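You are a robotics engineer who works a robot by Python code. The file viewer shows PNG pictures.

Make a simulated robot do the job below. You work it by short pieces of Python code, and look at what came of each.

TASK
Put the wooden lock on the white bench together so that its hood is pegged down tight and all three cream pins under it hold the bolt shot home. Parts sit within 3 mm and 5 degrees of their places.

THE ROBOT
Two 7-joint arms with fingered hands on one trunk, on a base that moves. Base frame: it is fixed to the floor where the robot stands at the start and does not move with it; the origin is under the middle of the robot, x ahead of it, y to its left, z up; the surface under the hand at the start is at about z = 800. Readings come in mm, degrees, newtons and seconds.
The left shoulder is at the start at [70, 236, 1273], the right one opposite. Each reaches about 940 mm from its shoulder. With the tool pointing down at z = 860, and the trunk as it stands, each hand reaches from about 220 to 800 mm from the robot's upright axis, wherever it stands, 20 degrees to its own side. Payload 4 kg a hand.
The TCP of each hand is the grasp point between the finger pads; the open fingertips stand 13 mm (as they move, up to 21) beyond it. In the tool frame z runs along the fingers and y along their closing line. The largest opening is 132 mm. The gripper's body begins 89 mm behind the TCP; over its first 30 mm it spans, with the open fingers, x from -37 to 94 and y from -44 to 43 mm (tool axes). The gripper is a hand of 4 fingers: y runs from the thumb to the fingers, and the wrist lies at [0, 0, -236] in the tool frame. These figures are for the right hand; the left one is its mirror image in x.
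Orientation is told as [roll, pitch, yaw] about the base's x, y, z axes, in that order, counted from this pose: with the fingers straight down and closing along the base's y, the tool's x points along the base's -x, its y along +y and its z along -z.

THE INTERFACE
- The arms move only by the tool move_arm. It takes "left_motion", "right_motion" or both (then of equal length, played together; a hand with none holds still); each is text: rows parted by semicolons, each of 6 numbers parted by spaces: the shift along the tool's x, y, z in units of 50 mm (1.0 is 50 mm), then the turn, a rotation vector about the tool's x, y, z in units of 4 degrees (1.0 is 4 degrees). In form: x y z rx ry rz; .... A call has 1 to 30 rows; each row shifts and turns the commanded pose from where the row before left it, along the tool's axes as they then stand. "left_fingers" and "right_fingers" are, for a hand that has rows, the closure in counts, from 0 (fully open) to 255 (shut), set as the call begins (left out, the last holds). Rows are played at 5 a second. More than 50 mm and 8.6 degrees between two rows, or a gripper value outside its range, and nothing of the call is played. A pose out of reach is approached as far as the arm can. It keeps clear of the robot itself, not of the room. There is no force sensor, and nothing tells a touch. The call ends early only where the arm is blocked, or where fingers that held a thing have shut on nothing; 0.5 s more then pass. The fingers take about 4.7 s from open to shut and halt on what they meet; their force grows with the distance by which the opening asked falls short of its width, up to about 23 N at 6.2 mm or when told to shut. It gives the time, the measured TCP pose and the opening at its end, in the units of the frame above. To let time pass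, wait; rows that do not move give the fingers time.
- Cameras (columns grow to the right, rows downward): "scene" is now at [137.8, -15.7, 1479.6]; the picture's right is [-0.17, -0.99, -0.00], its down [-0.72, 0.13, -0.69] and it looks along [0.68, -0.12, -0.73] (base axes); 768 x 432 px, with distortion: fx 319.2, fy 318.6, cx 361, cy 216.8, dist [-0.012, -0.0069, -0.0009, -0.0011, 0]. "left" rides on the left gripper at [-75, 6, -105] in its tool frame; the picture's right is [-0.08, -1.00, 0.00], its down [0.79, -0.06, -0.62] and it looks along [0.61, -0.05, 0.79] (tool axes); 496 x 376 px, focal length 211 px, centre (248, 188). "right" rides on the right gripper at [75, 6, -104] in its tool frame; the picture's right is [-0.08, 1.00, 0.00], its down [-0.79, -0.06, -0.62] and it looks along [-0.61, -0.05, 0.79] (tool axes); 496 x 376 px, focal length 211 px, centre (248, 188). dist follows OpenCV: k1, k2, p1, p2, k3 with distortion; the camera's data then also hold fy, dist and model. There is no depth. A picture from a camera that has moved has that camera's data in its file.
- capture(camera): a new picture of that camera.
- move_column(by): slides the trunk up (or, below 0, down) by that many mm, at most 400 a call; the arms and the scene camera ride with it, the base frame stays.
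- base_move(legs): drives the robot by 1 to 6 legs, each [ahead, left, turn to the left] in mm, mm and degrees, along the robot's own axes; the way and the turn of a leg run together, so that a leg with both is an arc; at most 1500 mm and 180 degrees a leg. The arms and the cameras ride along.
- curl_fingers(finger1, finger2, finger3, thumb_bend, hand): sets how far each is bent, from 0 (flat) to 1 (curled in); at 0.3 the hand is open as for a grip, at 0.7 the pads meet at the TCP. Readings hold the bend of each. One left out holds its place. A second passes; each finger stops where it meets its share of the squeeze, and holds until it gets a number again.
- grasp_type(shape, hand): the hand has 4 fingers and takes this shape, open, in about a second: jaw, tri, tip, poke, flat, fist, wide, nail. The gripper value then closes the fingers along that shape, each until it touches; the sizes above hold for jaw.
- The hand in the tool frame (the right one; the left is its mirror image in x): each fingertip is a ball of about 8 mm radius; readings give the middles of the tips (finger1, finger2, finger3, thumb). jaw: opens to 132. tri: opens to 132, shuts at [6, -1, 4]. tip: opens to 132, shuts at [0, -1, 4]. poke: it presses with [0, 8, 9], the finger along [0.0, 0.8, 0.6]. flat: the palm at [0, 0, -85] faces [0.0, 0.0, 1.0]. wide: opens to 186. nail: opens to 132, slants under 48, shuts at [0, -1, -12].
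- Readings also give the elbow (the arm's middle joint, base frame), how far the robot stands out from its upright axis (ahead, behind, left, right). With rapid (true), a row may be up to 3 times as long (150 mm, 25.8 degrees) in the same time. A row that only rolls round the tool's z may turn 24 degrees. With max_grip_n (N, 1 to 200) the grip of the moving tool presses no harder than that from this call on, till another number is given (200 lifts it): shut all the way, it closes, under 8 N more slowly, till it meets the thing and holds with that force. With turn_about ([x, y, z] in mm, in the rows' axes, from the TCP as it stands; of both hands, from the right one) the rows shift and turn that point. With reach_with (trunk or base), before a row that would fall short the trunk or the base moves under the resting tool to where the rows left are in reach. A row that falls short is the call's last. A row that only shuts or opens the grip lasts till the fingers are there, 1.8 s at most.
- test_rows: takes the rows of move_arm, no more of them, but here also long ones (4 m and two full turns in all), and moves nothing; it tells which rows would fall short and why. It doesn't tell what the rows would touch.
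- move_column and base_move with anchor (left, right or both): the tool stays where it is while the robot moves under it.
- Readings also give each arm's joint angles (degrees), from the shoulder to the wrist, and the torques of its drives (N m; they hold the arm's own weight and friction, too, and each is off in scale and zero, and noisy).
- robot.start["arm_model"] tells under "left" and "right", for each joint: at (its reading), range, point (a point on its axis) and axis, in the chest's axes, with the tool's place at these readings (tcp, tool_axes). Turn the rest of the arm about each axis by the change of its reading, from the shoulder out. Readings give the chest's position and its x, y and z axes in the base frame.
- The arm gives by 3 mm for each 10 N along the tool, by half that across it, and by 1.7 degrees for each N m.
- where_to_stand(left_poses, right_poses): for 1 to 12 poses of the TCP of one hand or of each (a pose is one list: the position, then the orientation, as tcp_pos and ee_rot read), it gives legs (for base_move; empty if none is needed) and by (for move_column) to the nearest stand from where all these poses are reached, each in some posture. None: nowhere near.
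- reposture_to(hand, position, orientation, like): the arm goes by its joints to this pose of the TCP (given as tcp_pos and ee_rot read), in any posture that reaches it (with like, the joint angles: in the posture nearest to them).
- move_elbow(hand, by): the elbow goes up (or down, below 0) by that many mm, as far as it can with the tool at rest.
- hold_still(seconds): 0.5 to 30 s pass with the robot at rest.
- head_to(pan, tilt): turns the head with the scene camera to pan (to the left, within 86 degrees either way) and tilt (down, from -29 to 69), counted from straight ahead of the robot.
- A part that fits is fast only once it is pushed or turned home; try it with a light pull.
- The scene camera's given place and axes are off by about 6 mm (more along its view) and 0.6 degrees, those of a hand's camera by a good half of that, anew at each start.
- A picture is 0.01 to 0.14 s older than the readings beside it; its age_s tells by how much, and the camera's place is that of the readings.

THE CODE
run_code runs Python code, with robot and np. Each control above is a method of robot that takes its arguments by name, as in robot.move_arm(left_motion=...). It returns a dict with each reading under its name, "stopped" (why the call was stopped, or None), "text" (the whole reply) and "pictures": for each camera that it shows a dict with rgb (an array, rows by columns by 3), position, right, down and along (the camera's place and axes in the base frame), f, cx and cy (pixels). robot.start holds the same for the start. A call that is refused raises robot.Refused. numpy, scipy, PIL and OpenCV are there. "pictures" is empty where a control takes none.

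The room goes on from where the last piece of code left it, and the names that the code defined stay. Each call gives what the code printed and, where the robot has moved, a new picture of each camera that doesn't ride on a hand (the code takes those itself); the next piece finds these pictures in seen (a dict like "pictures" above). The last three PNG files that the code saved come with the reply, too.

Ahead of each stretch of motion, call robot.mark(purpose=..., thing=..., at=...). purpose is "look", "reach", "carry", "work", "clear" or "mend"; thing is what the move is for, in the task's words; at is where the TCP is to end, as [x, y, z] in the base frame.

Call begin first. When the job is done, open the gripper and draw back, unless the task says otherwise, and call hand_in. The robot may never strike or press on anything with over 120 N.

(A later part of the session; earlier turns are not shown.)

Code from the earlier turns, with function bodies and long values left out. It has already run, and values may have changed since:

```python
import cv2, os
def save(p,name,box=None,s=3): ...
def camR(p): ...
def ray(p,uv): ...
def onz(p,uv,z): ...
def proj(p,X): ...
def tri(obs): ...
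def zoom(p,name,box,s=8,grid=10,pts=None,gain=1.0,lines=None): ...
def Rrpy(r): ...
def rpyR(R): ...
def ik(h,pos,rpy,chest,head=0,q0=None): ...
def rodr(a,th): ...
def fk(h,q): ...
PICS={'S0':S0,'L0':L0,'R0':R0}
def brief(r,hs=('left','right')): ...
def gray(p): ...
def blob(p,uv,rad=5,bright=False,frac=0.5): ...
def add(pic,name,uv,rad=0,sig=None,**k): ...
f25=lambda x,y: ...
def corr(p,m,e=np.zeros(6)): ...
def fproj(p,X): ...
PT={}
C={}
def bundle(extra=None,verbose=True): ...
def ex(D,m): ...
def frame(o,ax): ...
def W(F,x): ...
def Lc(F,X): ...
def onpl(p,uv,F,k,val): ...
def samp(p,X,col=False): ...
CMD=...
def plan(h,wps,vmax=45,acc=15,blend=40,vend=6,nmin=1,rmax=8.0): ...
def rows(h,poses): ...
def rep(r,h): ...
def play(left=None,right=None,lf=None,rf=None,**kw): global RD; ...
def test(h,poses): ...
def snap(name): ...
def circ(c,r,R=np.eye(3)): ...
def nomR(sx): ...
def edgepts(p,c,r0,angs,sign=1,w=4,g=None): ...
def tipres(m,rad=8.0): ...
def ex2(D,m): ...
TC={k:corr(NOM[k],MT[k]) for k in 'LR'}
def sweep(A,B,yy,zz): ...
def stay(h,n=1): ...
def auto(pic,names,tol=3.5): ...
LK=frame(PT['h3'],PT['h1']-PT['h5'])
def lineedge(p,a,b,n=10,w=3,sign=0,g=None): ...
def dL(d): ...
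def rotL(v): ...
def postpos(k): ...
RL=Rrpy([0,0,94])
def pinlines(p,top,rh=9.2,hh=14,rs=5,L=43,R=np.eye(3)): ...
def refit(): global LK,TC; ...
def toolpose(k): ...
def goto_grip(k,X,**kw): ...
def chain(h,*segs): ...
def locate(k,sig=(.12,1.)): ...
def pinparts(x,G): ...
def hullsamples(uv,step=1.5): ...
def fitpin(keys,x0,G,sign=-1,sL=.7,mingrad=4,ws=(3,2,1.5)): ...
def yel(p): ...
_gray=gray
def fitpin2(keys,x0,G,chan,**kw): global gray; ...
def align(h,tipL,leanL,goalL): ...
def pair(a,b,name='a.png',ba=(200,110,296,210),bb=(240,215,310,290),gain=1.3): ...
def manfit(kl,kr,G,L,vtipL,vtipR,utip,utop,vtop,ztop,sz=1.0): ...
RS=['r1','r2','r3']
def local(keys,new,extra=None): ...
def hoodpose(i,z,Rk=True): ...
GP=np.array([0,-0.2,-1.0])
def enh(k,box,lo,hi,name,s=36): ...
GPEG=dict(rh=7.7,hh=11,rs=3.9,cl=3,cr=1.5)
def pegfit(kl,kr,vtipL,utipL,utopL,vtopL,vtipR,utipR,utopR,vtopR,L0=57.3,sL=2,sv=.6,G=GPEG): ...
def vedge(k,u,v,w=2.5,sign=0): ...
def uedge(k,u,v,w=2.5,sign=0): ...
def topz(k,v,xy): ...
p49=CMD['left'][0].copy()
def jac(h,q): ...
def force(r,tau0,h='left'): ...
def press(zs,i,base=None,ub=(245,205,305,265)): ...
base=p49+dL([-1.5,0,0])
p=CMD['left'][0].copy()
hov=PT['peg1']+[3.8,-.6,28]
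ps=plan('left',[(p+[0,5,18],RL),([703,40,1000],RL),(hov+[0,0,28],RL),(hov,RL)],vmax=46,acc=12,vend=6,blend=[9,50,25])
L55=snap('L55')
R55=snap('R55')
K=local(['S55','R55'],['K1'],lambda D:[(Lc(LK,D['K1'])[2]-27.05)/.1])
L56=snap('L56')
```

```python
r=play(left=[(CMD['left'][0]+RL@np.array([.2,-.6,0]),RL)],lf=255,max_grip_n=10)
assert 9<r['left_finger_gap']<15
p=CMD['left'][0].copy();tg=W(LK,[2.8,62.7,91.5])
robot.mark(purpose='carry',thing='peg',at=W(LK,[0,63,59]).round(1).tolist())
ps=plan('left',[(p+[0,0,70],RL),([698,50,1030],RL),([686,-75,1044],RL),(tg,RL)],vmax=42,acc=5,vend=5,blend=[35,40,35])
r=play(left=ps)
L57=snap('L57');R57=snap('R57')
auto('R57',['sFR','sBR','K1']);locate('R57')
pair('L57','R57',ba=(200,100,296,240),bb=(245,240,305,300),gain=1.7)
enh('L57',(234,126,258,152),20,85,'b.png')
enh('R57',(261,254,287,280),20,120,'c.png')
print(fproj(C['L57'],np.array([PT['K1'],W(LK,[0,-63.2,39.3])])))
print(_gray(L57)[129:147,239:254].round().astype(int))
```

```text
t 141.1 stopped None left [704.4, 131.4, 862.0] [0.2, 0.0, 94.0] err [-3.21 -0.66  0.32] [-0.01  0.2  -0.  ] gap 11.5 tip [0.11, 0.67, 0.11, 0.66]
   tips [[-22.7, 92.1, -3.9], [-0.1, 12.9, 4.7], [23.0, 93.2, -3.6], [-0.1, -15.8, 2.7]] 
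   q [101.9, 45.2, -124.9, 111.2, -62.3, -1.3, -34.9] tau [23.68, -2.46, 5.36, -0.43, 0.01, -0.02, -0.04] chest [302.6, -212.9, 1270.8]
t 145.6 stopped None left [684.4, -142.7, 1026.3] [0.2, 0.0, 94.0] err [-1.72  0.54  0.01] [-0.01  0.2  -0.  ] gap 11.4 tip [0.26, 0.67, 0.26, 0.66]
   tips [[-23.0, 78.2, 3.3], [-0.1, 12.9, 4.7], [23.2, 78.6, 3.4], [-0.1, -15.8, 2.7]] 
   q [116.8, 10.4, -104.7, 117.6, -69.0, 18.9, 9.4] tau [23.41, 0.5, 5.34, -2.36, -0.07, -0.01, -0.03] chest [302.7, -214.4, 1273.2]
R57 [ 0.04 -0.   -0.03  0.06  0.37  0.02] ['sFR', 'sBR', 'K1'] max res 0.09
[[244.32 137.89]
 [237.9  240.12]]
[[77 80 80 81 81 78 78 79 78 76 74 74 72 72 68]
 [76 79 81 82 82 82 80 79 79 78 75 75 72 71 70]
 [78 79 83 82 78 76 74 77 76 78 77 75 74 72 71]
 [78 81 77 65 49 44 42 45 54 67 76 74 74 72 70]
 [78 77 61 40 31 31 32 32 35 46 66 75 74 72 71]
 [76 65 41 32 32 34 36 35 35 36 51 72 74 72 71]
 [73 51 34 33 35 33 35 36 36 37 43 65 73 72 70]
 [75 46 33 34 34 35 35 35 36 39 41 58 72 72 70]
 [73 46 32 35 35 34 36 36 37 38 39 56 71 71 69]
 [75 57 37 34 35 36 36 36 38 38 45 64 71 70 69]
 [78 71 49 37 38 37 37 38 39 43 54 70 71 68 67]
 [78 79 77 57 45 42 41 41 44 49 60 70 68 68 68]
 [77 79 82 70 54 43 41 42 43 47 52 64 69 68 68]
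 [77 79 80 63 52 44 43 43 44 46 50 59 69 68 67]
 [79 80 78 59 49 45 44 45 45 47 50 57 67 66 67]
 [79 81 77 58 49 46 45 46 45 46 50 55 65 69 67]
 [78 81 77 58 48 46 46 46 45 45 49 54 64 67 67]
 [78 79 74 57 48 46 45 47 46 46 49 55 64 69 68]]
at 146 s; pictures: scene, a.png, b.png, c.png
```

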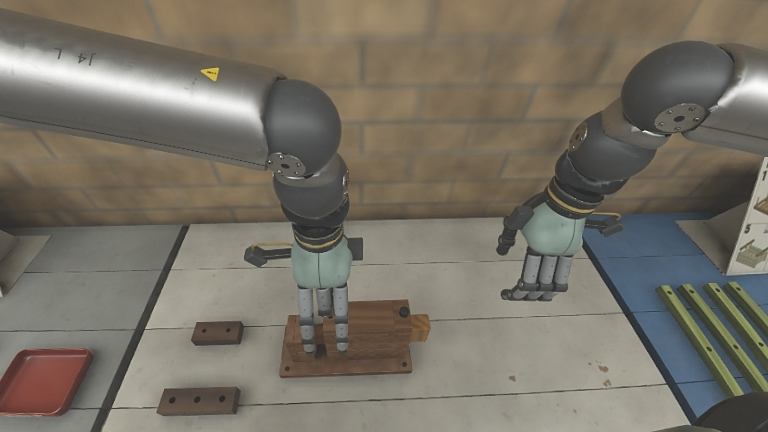

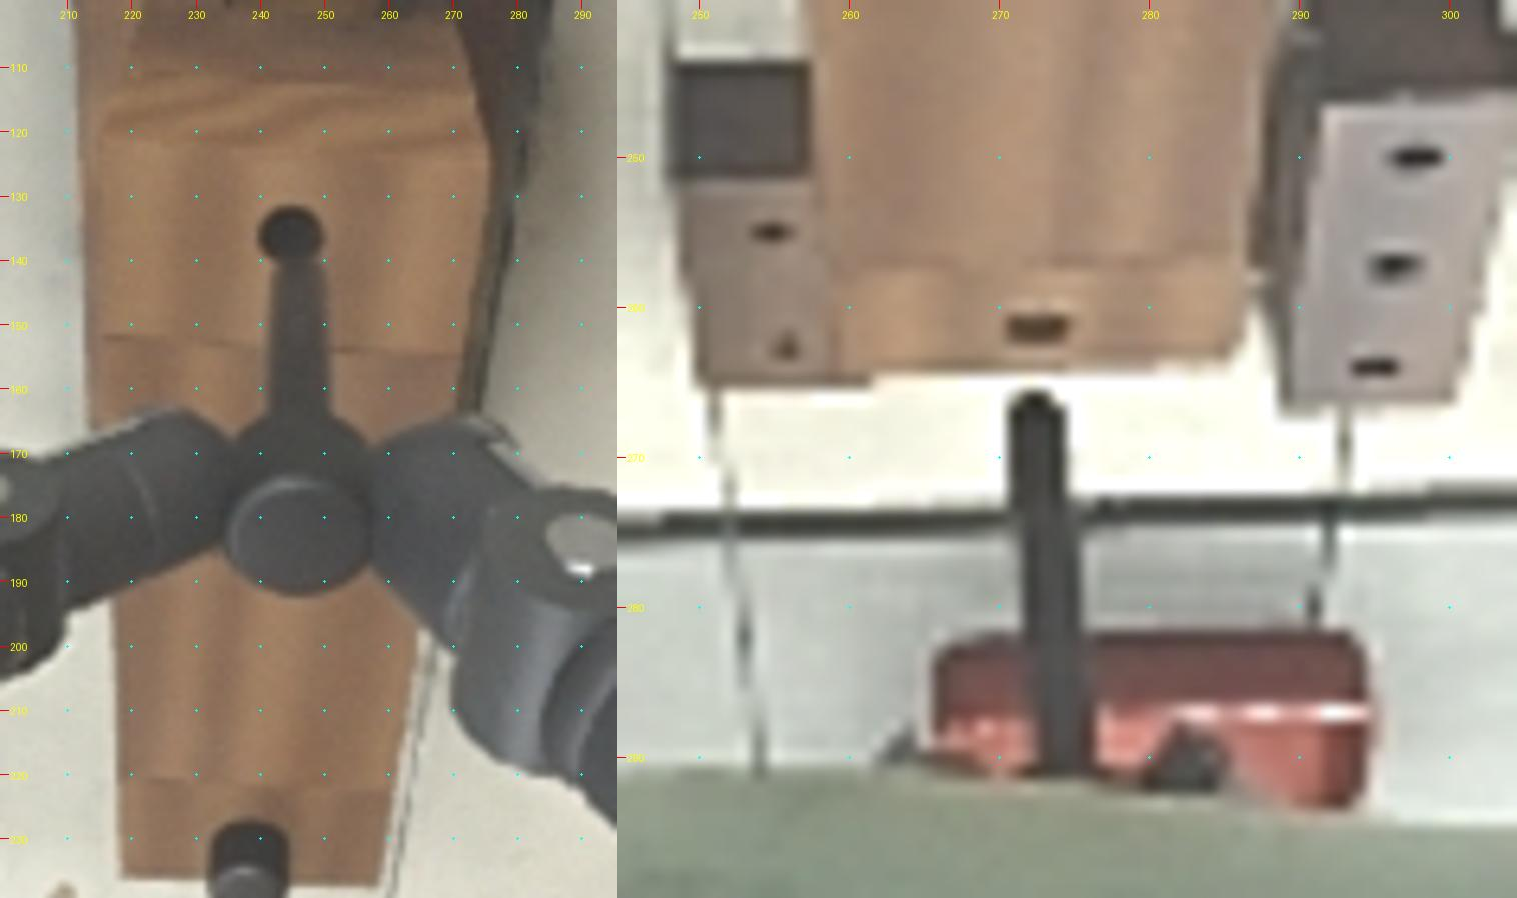

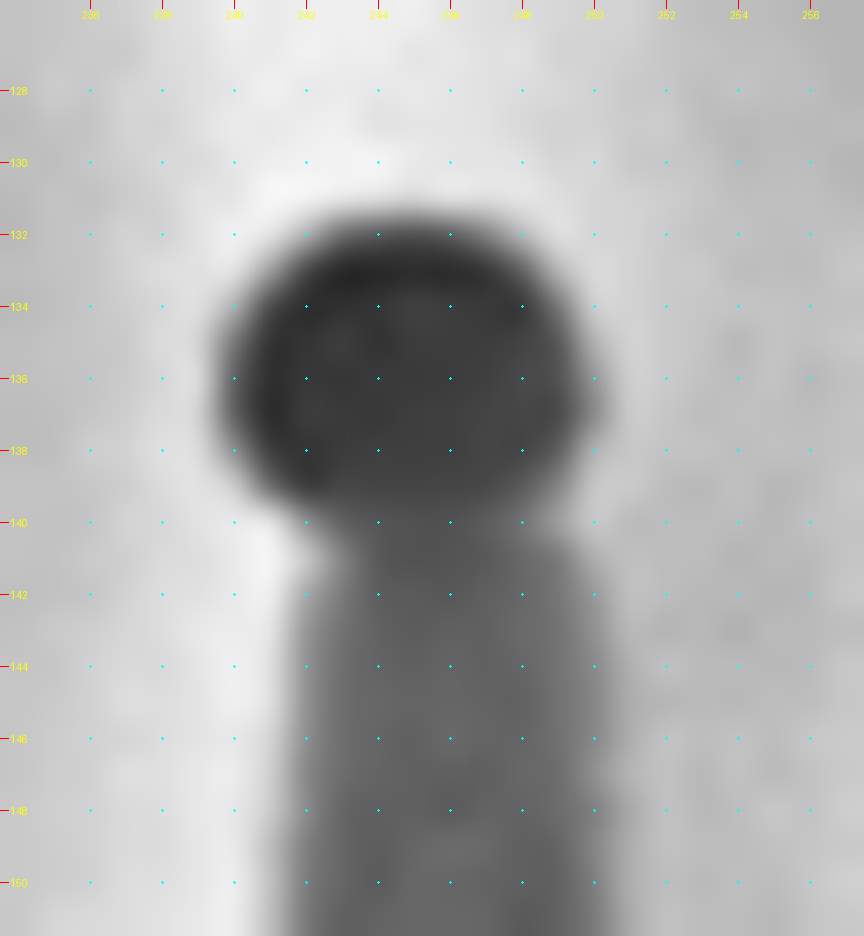

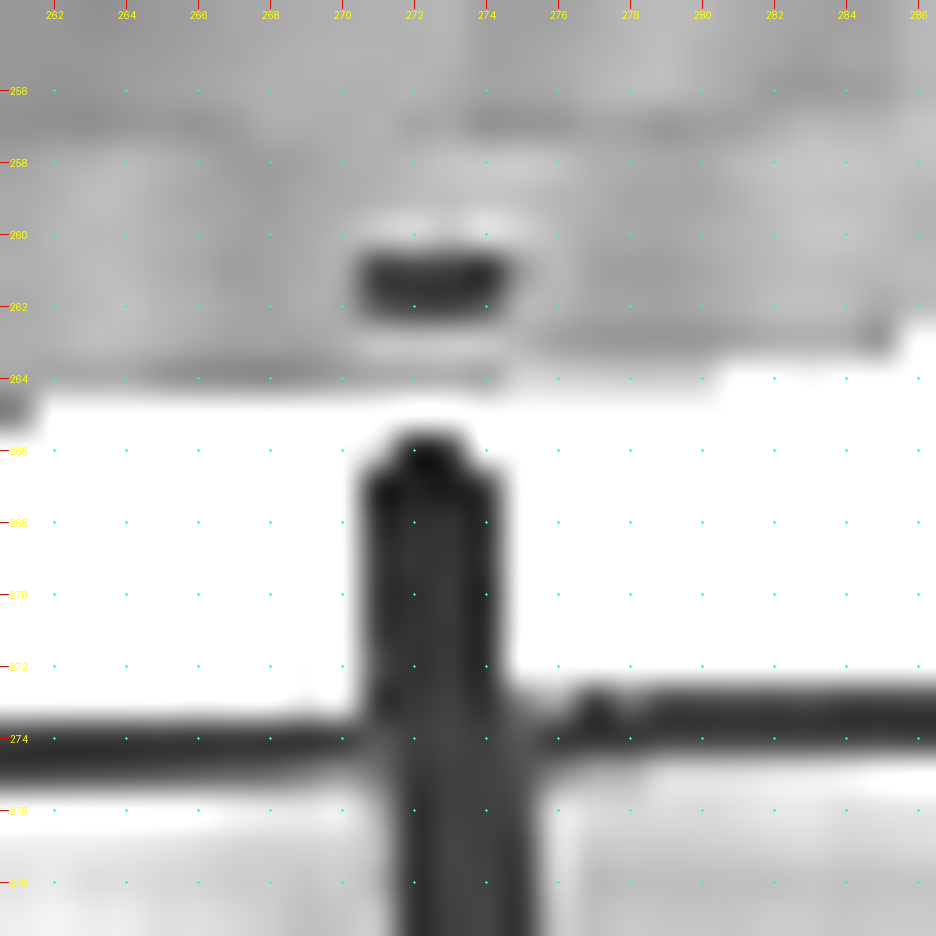

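```python
add('L57','K1',(244.8,136.3),0,.2);add('L57','cFR',(218.3,236),0,.6);add('L57','cBR',(258.4,237.5),0,.6);locate('L57')
tipL,lean,tipT=manfit('L57','R57',GPEG,58.9,138.9,265.5,246.0,245.8,192.5,-3.0)
assert abs(tipL[0]+.5)<2.5 and abs(tipL[1]-63.2)<2.5 and 33<tipL[2]<41 and np.abs(lean).max()<2
LASTL='L57'
pa,Ra=align('left',tipL,lean*.6,[-0.4,63.2,31.5])
r=play(left=[(pa+[0,0,-z_],Ra) for z_ in(0,1.5,3.5,6,9,13,18,23,26.5,28.5)])
L58=snap('L58');R58=snap('R58')
pair('L58','R58',ba=(200,110,296,210),bb=(245,240,305,300),gain=1.7)
```

```text
L57 [ 0.07  0.02 -0.01 -0.36  1.17 -0.09] ['K1', 'cFR', 'cBR'] max res 0.28
top [ 0.76 62.54 95.28] in tool [ 0.33 -0.73 -3.09] tip [ 0.63 62.84 36.38] lean [ 0.12 -0.29] res [-0.01  0.    0.    0.   -0.09 -0.05]
t 147.9 stopped None left [681.3, -142.4, 993.1] [0.1, 0.0, 94.0] err [-3.69  0.39  0.19] [ 0.16  0.18 -0.  ] gap 11.5 tip [0.26, 0.67, 0.26, 0.66]
   tips [[-23.0, 78.2, 3.3], [-0.1, 12.9, 4.7], [23.2, 78.6, 3.4], [-0.1, -15.8, 2.7]] 
   q [113.2, 9.3, -107.1, 117.4, -67.7, 14.3, 9.5] tau [21.35, -0.42, 4.44, -2.05, 0.08, 0.03, -0.06] chest [302.6, -214.5, 1273.2]
at 148 s; pictures: scene, a.png
```

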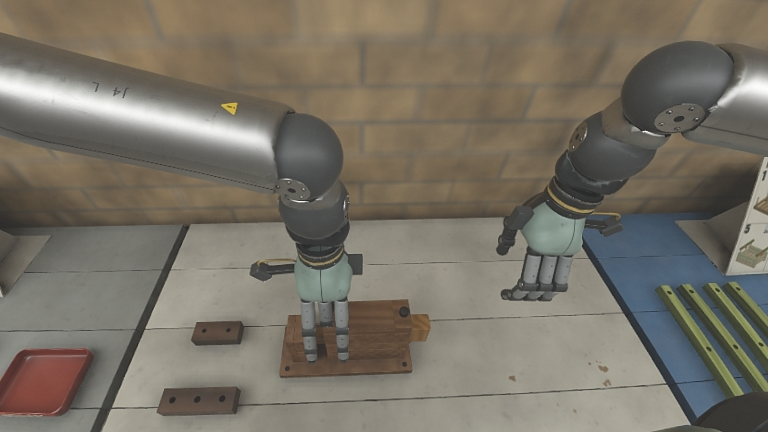

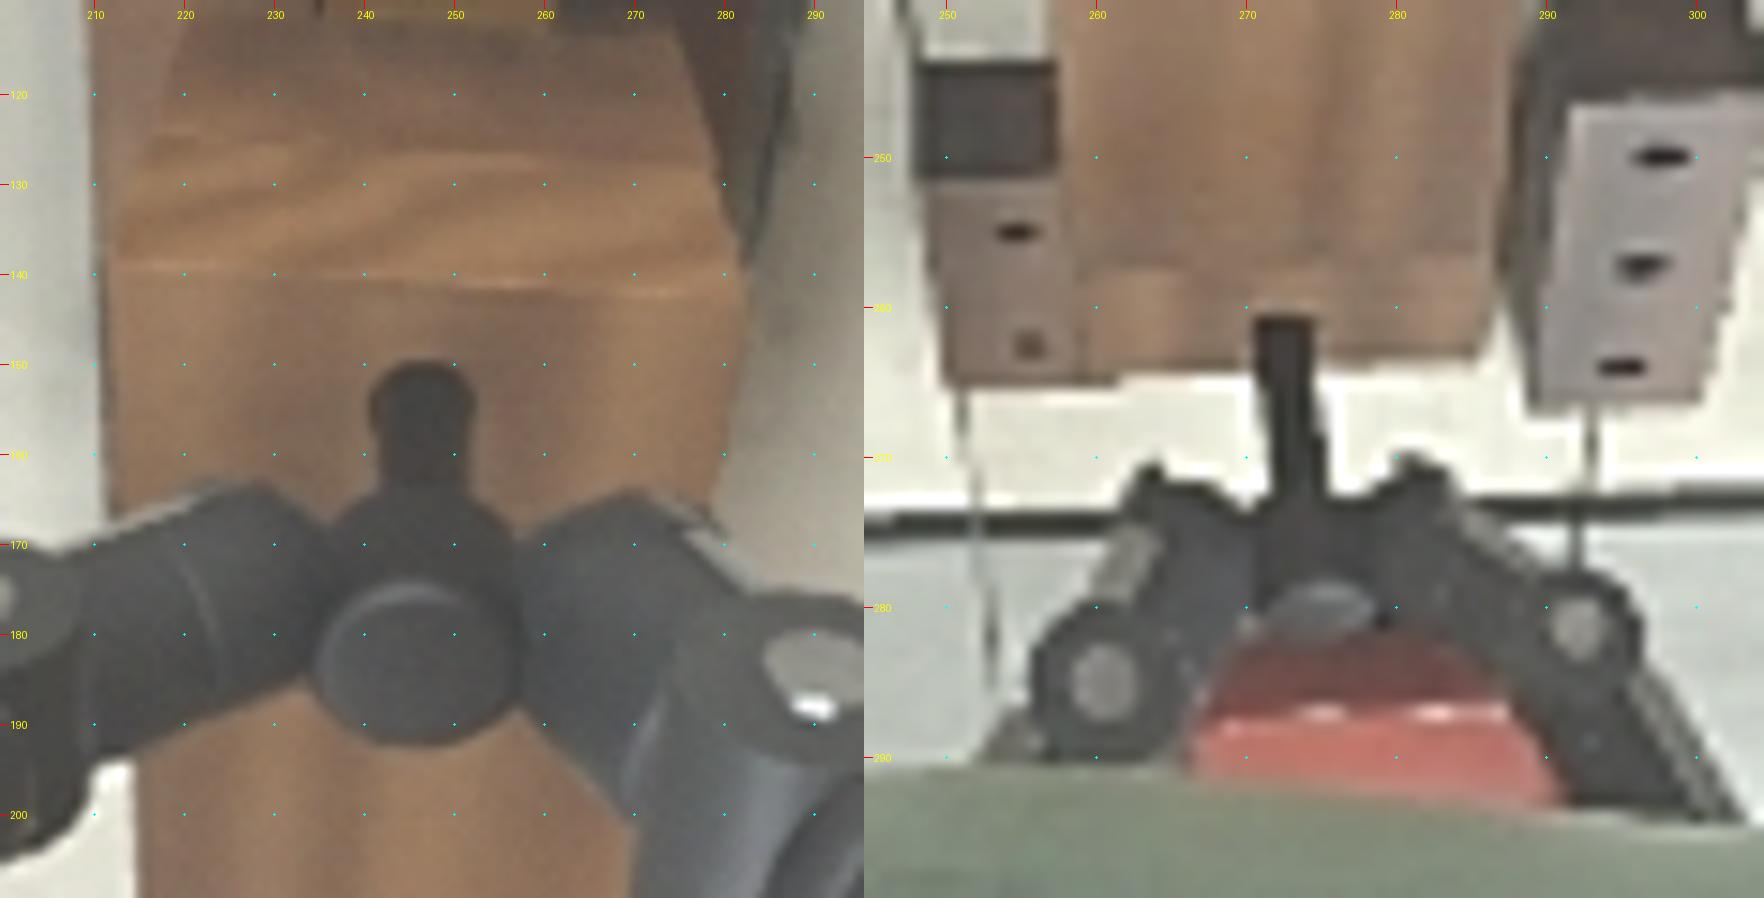

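```python
robot.mark(purpose='work',thing='peg',at=W(LK,[0,63,50]).round(1).tolist())
r=play(left=stay('left'),lf=210)
p58=CMD['left'][0].copy()
r=play(left=plan('left',[(p58+dL([-.2,0,20]),RL)],vmax=12,acc=6,vend=5))
r=play(left=stay('left'),lf=255,max_grip_n=200)
tau0=np.array(r['left_joint torques']);p59=CMD['left'][0].copy();print(Lc(LK,p59),Lc(LK,p49))
UB=(245,240,305,300)
r=press((2.5,5,7.5,10,12.5,15,17),60,p59,UB)
```

```text
t 149.4 stopped None left [682.9, -143.3, 992.0] [0.2, 0.0, 94.0] err [-2.09 -0.51 -0.91] [ 0.15  0.28 -0.  ] gap 22.5 tip [0.09, 0.63, 0.07, 0.64]
   tips [[-22.7, 94.9, -6.9], [-0.4, 19.3, 5.1], [22.3, 98.5, -8.0], [-0.1, -20.6, 4.6]] 
   q [113.1, 9.3, -107.2, 117.4, -67.7, 14.3, 9.5] tau [23.59, 0.09, 5.19, -2.04, -0.01, 0.06, -0.04] chest [302.7, -214.4, 1273.2]
t 150.4 stopped None left [682.8, -143.4, 1012.2] [0.2, 0.0, 94.0] err [-1.99 -0.6  -0.71] [-0.01  0.2  -0.  ] gap 22.5 tip [0.0, 0.63, 0.01, 0.64]
   tips [[-22.9, 103.3, -11.8], [-0.4, 19.3, 5.1], [23.3, 102.6, -12.1], [-0.1, -20.6, 4.6]] 
   q [115.0, 9.9, -105.3, 117.7, -68.8, 16.9, 9.6] tau [23.03, 0.3, 5.27, -2.64, -0.11, 0.07, -0.09] chest [302.6, -214.5, 1273.2]
t 151.9 stopped None left [682.9, -143.2, 1012.0] [0.2, 0.0, 94.0] err [-1.89 -0.4  -0.91] [-0.01  0.2  -0.  ] gap 0.0 tip [0.06, 0.71, 0.04, 0.7]
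   tips [[-22.5, 98.4, -9.5], [-0.3, 6.0, 5.1], [23.7, 100.0, -9.2], [-0.7, -6.5, 3.2]] 
   q [115.0, 9.9, -105.3, 117.7, -68.8, 16.8, 9.6] tau [22.95, 0.23, 5.05, -2.37, 0.0, 0.05, -0.05] chest [302.7, -214.4, 1273.2]
[ 1.5  63.23 78.12] [  3.8  -63.21  79.04]
t 153.8 stopped None left [683.1, -143.4, 999.5] [0.0, 0.2, 94.1] err [-1.69 -0.6   3.59] [-0.2  -0.01  0.1 ] gap 0.0 tip [0.26, 0.72, 0.26, 0.71]
   tips [[-23.1, 77.5, 2.9], [-0.2, 4.3, 3.5], [23.0, 79.1, 4.8], [-0.7, -6.5, 3.2]] 
   q [114.3, 9.4, -107.0, 117.5, -67.4, 15.3, 9.7] tau [18.35, -0.74, 3.24, -1.17, 0.08, 0.04, -0.01] chest [302.5, -214.9, 1271.5]
force by hand [-0.21 -0.42 -9.16]
at 154 s; pictures: scene, a.png
```

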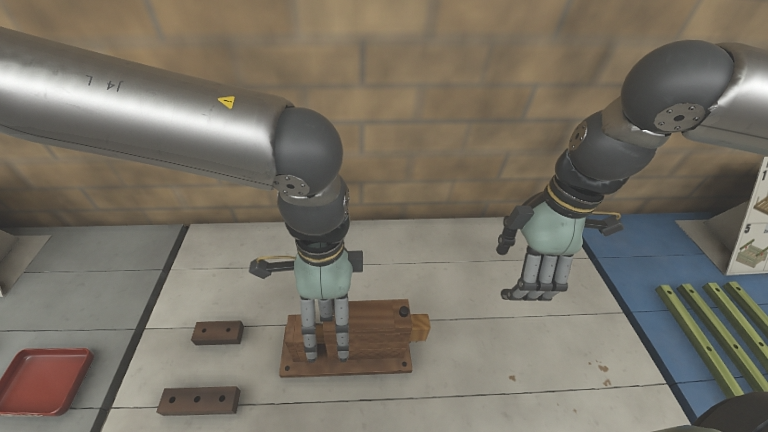

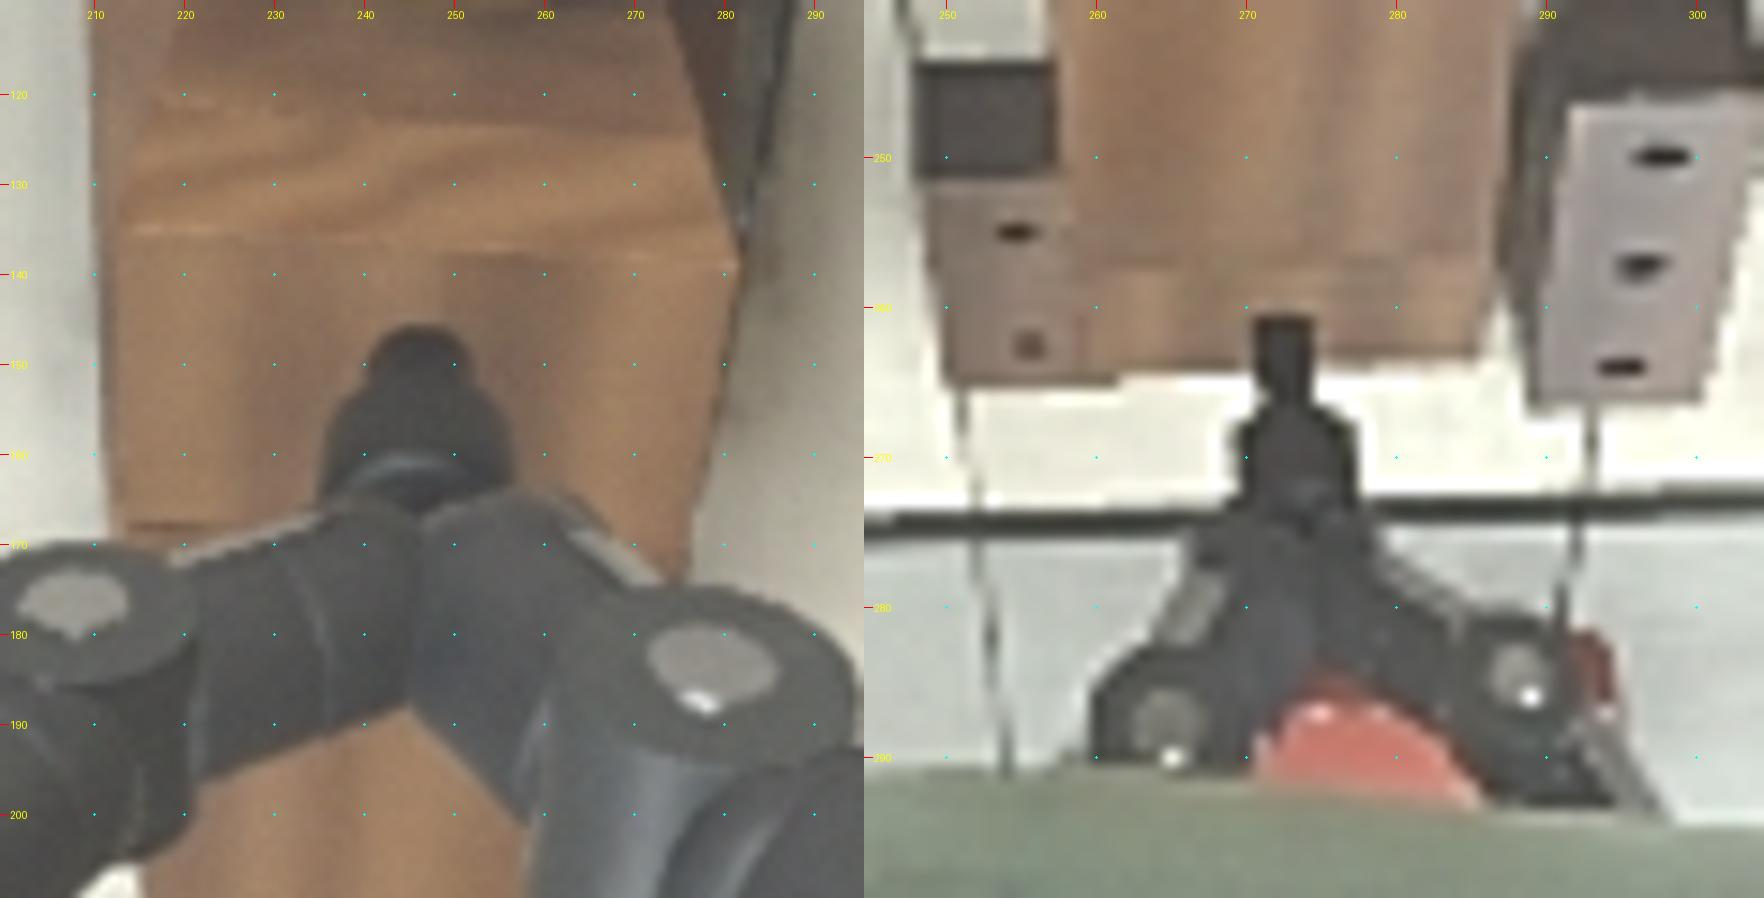

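```python
r=press((20,23,26,29,31.5,33.5,35.5,37.5,39),61,p59,UB)
```

```text
t 155.8 stopped None left [683.6, -143.6, 986.2] [-0.2, 0.2, 94.1] err [-1.19 -0.8  12.29] [-0.19 -0.21  0.1 ] gap 0.0 tip [0.26, 0.72, 0.26, 0.71]
   tips [[-23.1, 77.5, 2.9], [-0.2, 4.3, 3.5], [22.9, 77.7, 3.0], [-0.7, -6.5, 3.2]] 
   q [112.6, 9.0, -108.1, 117.2, -66.9, 13.1, 9.4] tau [10.25, -1.76, -0.48, -0.24, 0.57, -0.18, -0.08] chest [300.0, -216.5, 1272.2]
force by hand [  0.28  -2.46 -27.47]
at 156 s; pictures: scene, a.png
```

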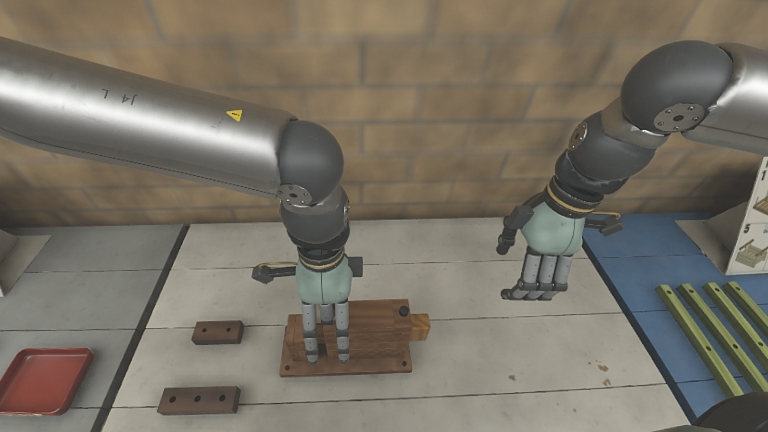

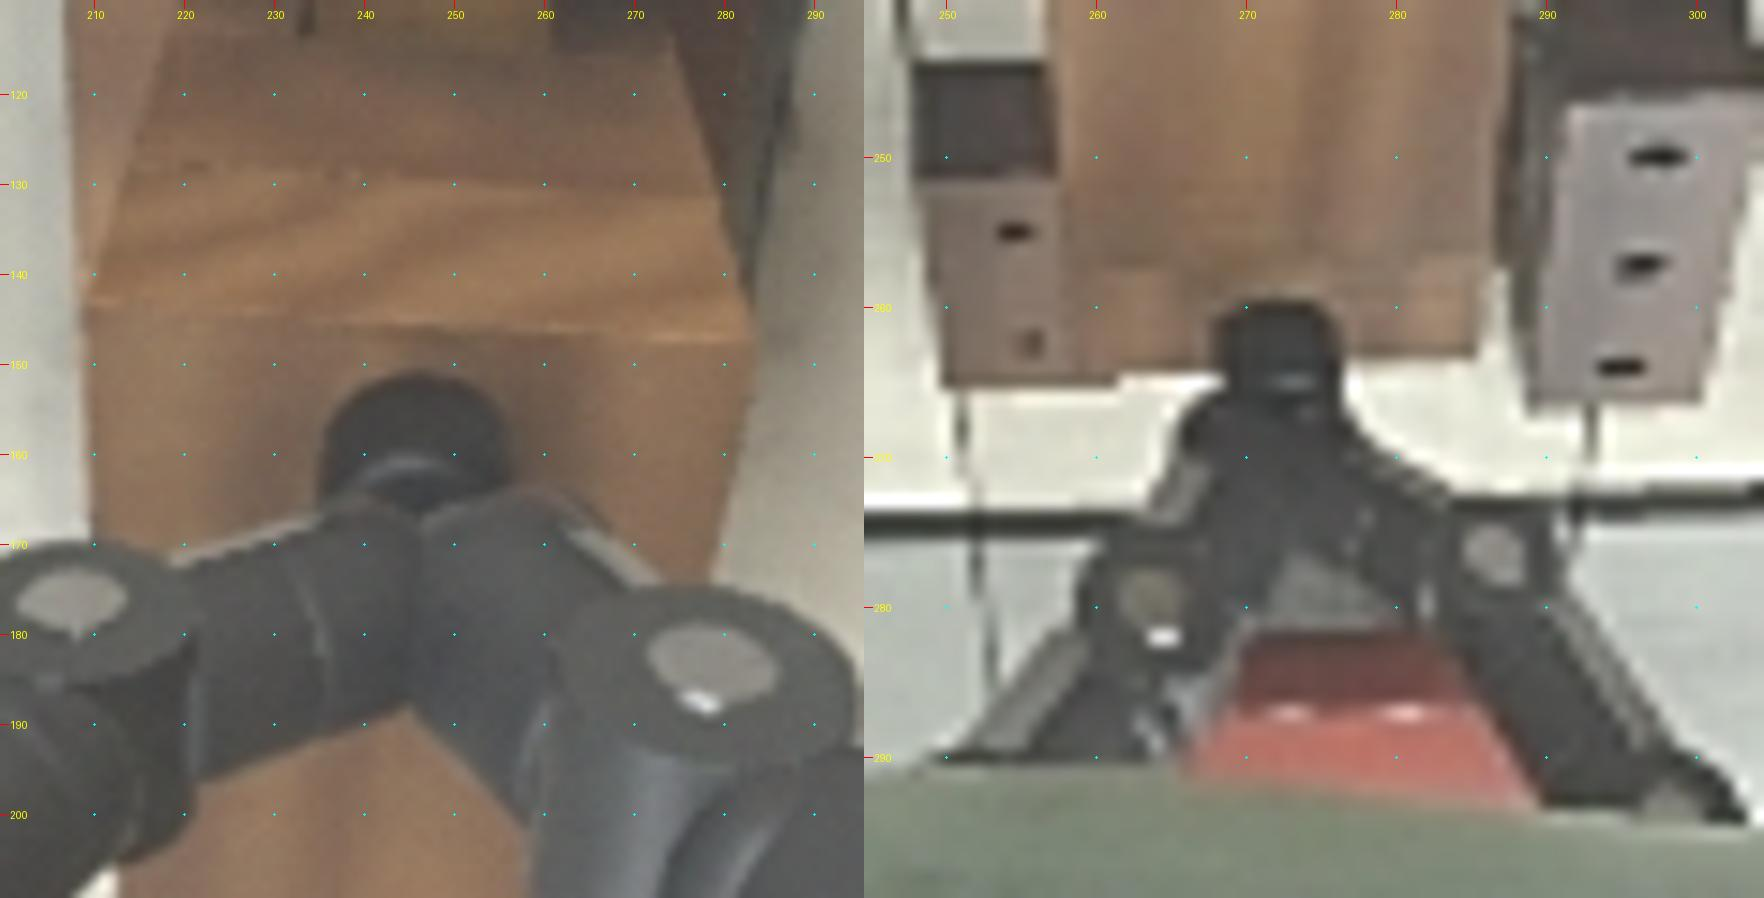

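```python
robot.mark(purpose='clear',thing='peg',at=(p59+[0,0,-15]).round(1).tolist())
r=press((34,25,15),62,p59,(245,210,305,280))
S62=snap('S62');auto('R62',['sFR','sBR']+RS);locate('R62')
print('peg A top',topz('R62',vedge('R62',273.3,230.4,2,1),[0,-63.2]),'peg B top',topz('R62',vedge('R62',273,269,2,1),[0,63.1]))
print('B base edge',vedge('R62',272.4,259.5,1.5,-1),'seated',fproj(C['R62'],circ(W(LK,[0,63.1,27]),7.6))[:,1].min())
```

```text
t 157.0 stopped None left [682.2, -143.7, 997.5] [0.2, 0.1, 94.0] err [-2.59 -0.9  -0.41] [-0.11  0.19 -0.  ] gap 0.0 tip [0.26, 0.72, 0.26, 0.71]
   tips [[-23.1, 77.5, 2.9], [-0.3, 5.4, 4.2], [22.9, 77.7, 3.0], [0.2, -5.5, 2.6]] 
   q [113.9, 9.5, -106.7, 117.6, -67.9, 15.1, 9.7] tau [22.63, 0.01, 4.87, -2.29, 0.09, 0.06, -0.06] chest [302.5, -215.8, 1272.4]
force by hand [-0.12 -0.27 -1.02]
R62 [ 0.11 -0.08  0.01  0.26  0.23 -0.57] ['sFR', 'sBR', 'r1', 'r2', 'r3'] max res 0.13
peg A top 39.03136046564945 peg B top 38.150986942062
B base edge 259.5 seated 259.3156316411156
at 157 s; pictures: scene, a.png
```

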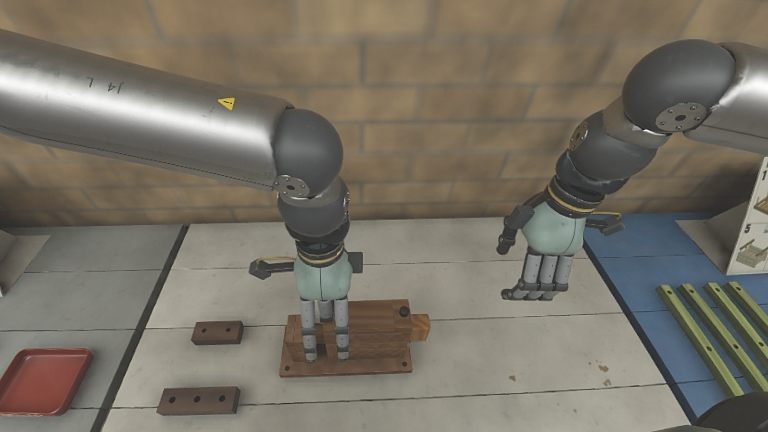

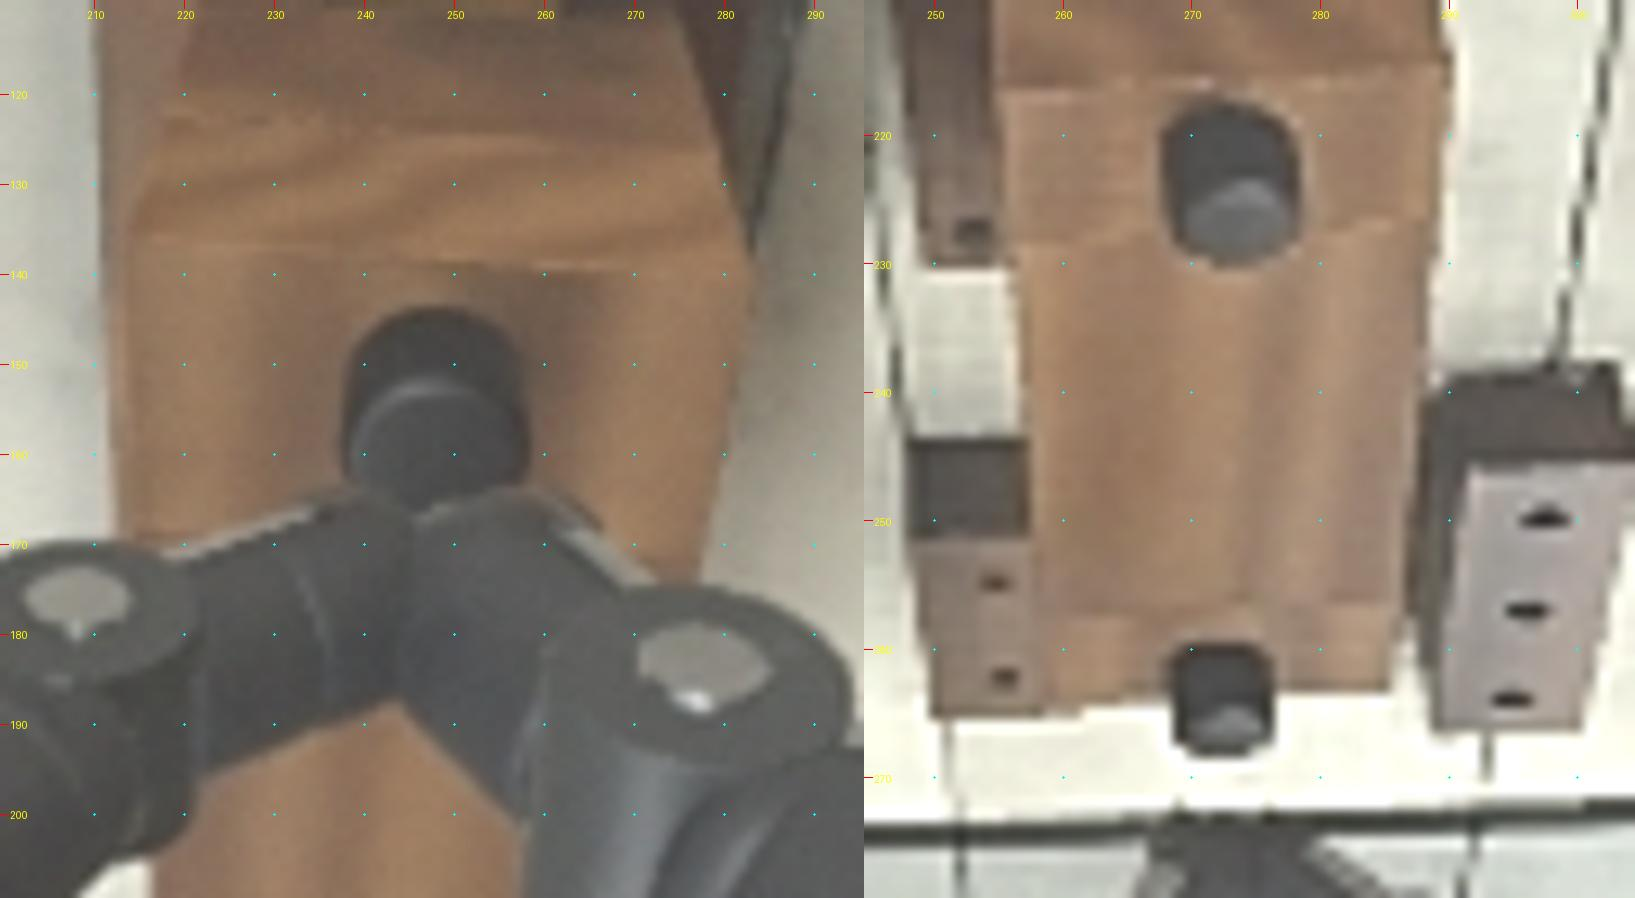

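```python
g=W(LK,[2.6,0,20.5])
robot.mark(purpose='reach',thing='hood',at=g.round(1).tolist())
r=play(left=plan('left',[(W(LK,[2.3,20,60]),RL),(W(LK,[2.6,0,48]),RL)],vmax=9,acc=4,vend=4,nmin=10,blend=10),lf=128)
assert r['left_finger_gap']>61
r=play(left=plan('left',[(g,RL)],vmax=12,acc=6,vend=4))
r=play(left=stay('left'),lf=255,max_grip_n=12)
tau0=np.array(r['left_joint torques']);snap('R63');snap('L63')
robot.mark(purpose='work',thing='hood',at=(g+[0,0,2.5]).round(1).tolist())
r=play(left=[(g+[0,0,z_],RL) for z_ in(1.2,2.4,2.4)]);print('force',force(r,tau0))
snap('R64');snap('L64')
pair('R63','R64',ba=(240,190,310,280),bb=(240,190,310,280),gain=1.6)
```

```text
t 159.2 stopped None left [687.2, -205.0, 981.7] [0.2, 0.0, 94.0] err [-3.12  0.8  -1.09] [-0.01  0.2  -0.  ] gap 66.6 tip [0.01, 0.5, 0.0, 0.5]
   tips [[-23.8, 102.0, -12.0], [0.0, 40.8, 5.0], [23.0, 103.2, -11.6], [0.1, -42.8, 2.9]] 
   q [111.9, -1.0, -106.4, 109.6, -66.8, 15.2, 12.5] tau [22.39, 1.05, 5.18, -2.07, 0.06, -0.04, -0.06] chest [302.7, -216.3, 1272.4]
t 160.5 stopped None left [688.2, -206.2, 954.2] [0.2, 0.1, 94.0] err [-2.12 -0.4  -1.09] [-0.11  0.19 -0.  ] gap 66.6 tip [0.01, 0.5, 0.0, 0.5]
   tips [[-23.8, 102.0, -12.0], [0.0, 40.8, 5.0], [23.0, 103.2, -11.6], [0.1, -42.8, 2.9]] 
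   q [109.0, -2.0, -108.8, 108.6, -65.5, 12.0, 12.0] tau [23.48, 0.98, 5.14, -2.06, 0.09, -0.04, -0.07] chest [302.8, -215.9, 1272.2]
t 162.2 stopped None left [688.1, -206.0, 954.1] [0.2, 0.1, 94.0] err [-2.22 -0.2  -1.19] [-0.11  0.19 -0.  ] gap 46.7 tip [0.1, 0.56, 0.09, 0.56]
   tips [[-23.9, 93.6, -5.3], [-0.3, 31.5, 4.9], [23.0, 93.6, -5.2], [0.5, -32.8, 2.5]] 
   q [109.0, -2.0, -108.8, 108.6, -65.5, 11.9, 12.0] tau [23.84, 0.71, 5.41, -2.13, -0.08, 0.1, -0.08] chest [302.8, -215.7, 1272.2]
t 163.0 stopped None left [688.0, -205.7, 954.9] [0.2, 0.1, 94.0] err [-2.32  0.1  -2.79] [-0.11  0.19 -0.  ] gap 46.5 tip [0.19, 0.56, 0.19, 0.56]
   tips [[-23.7, 84.2, 2.8], [-0.3, 31.5, 4.9], [22.7, 85.6, 2.0], [-0.2, -33.0, 3.8]] 
   q [109.1, -1.9, -108.7, 108.8, -65.6, 12.0, 12.1] tau [25.86, 1.35, 6.52, -1.81, -0.31, 0.23, -0.02] chest [301.8, -215.8, 1271.9]
force [-0.35  0.97  5.41]
at 163 s; pictures: scene, a.png
```

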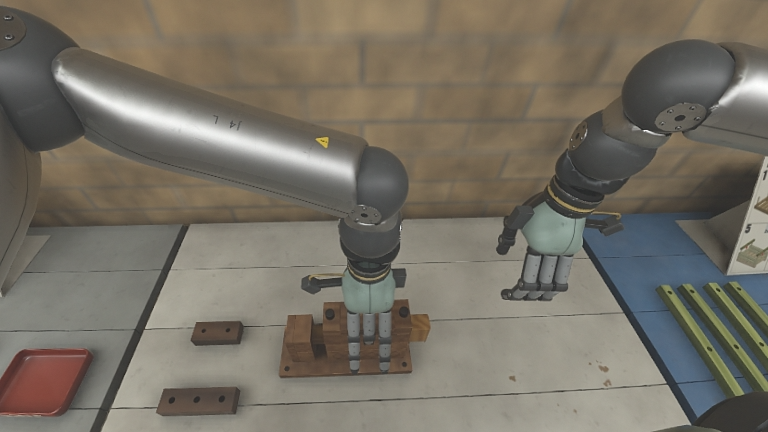

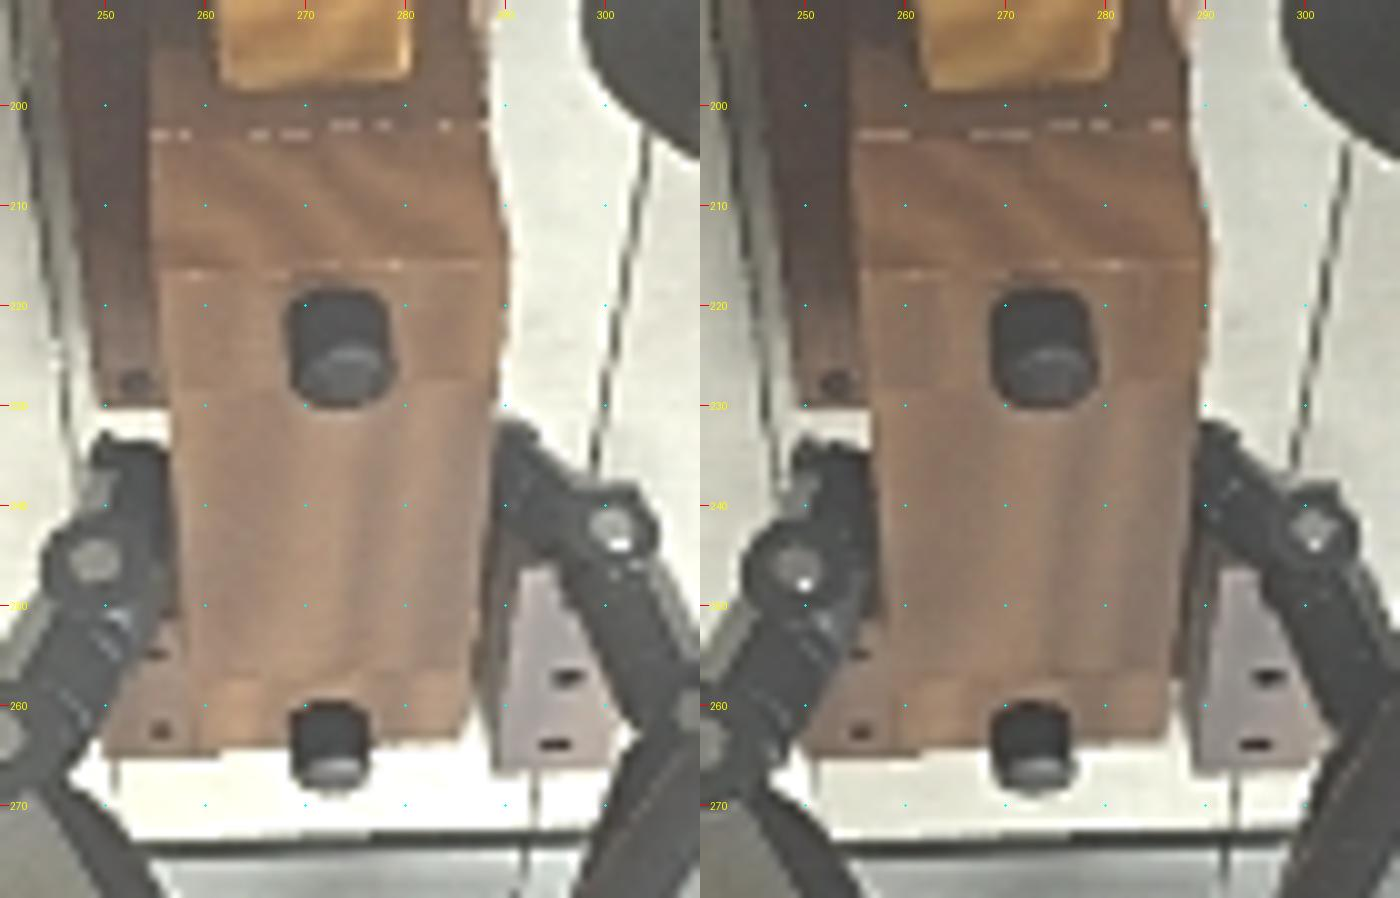

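```python
end=np.array([692,70,1050.])
robot.mark(purpose='clear',thing='hood',at=end.tolist())
r=play(left=stay('left'),lf=120)
p=CMD['left'][0].copy()
ps=plan('left',[(p+[0,0,65],RL),(end,RL)],vmax=45,acc=8,vend=8,blend=[28])
r=play(left=ps,lf=0)
S65=snap('S65');L65=snap('L65');R65=snap('R65')
auto('S65',RS+['sFL','sFR']);auto('R65',RS+['sFR','sBR']);locate('S65');locate('R65')
print('peg tops',topz('R65',vedge('R65',273.3,230.4,2,1),[0,-63.2]),topz('R65',vedge('R65',272.6,268.8,2,1),[0,63.1]))
print('bolt handle rear',np.mean([onpl(C['S65'],uv,LK,2,-11) for uv in lineedge(S65,(428.6,316.5),(429.6,323),5,2.5,1)],0))
hood=W(LK,[[-25.6,-75,27],[25.6,-75,27],[25.6,75,27],[-25.6,75,27],[-25.6,-75,27]])
zoom(S65,'a.png',(272,280,442,385),8,0,gain=1.3,lines=[fproj(C['S65'],hood)])
pair('L65','R65',name='b.png',ba=(190,130,290,310),bb=(230,135,315,280),gain=1.5)
```

```text
t 164.7 stopped None left [687.0, -205.6, 957.1] [0.2, 0.1, 94.0] err [-3.32  0.2  -0.59] [-0.11  0.19 -0.  ] gap 69.7 tip [0.0, 0.49, 0.01, 0.49]
   tips [[-23.2, 103.5, -12.3], [0.0, 43.3, 5.4], [22.8, 102.6, -12.1], [0.0, -44.1, 3.7]] 
   q [109.2, -1.8, -108.5, 108.8, -65.7, 12.2, 12.2] tau [22.98, 0.6, 5.36, -1.92, 0.0, 0.06, -0.05] chest [302.9, -215.6, 1271.8]
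t 168.5 stopped None left [688.1, 69.0, 1049.7] [0.2, 0.1, 94.0] err [-3.9 -1.  -0.3] [-0.11  0.19 -0.  ] gap 131.0 tip [0.0, 0.3, 0.01, 0.3]
   tips [[-23.2, 103.5, -12.3], [0.2, 73.3, 5.4], [22.7, 102.7, -12.4], [-0.1, -76.1, 4.0]] 
   q [127.3, 41.0, -119.1, 124.2, -71.8, 20.9, -18.5] tau [22.04, -3.12, 4.93, -3.06, -0.16, 0.15, -0.07] chest [302.7, -214.6, 1273.6]
S65 [-0.01 -0.    0.01  0.05 -0.08  0.03] ['r1', 'r2', 'r3', 'sFL', 'sFR'] max res 0.05
R65 [ 0.12  0.08 -0.02 -1.37 -0.16 -0.75] ['r1', 'r2', 'r3', 'sFR', 'sBR'] max res 0.15
peg tops 39.2799824984679 38.38433407078199
bolt handle rear [   3.36 -114.29  -11.  ]
at 168 s; pictures: scene, a.png, b.png
```

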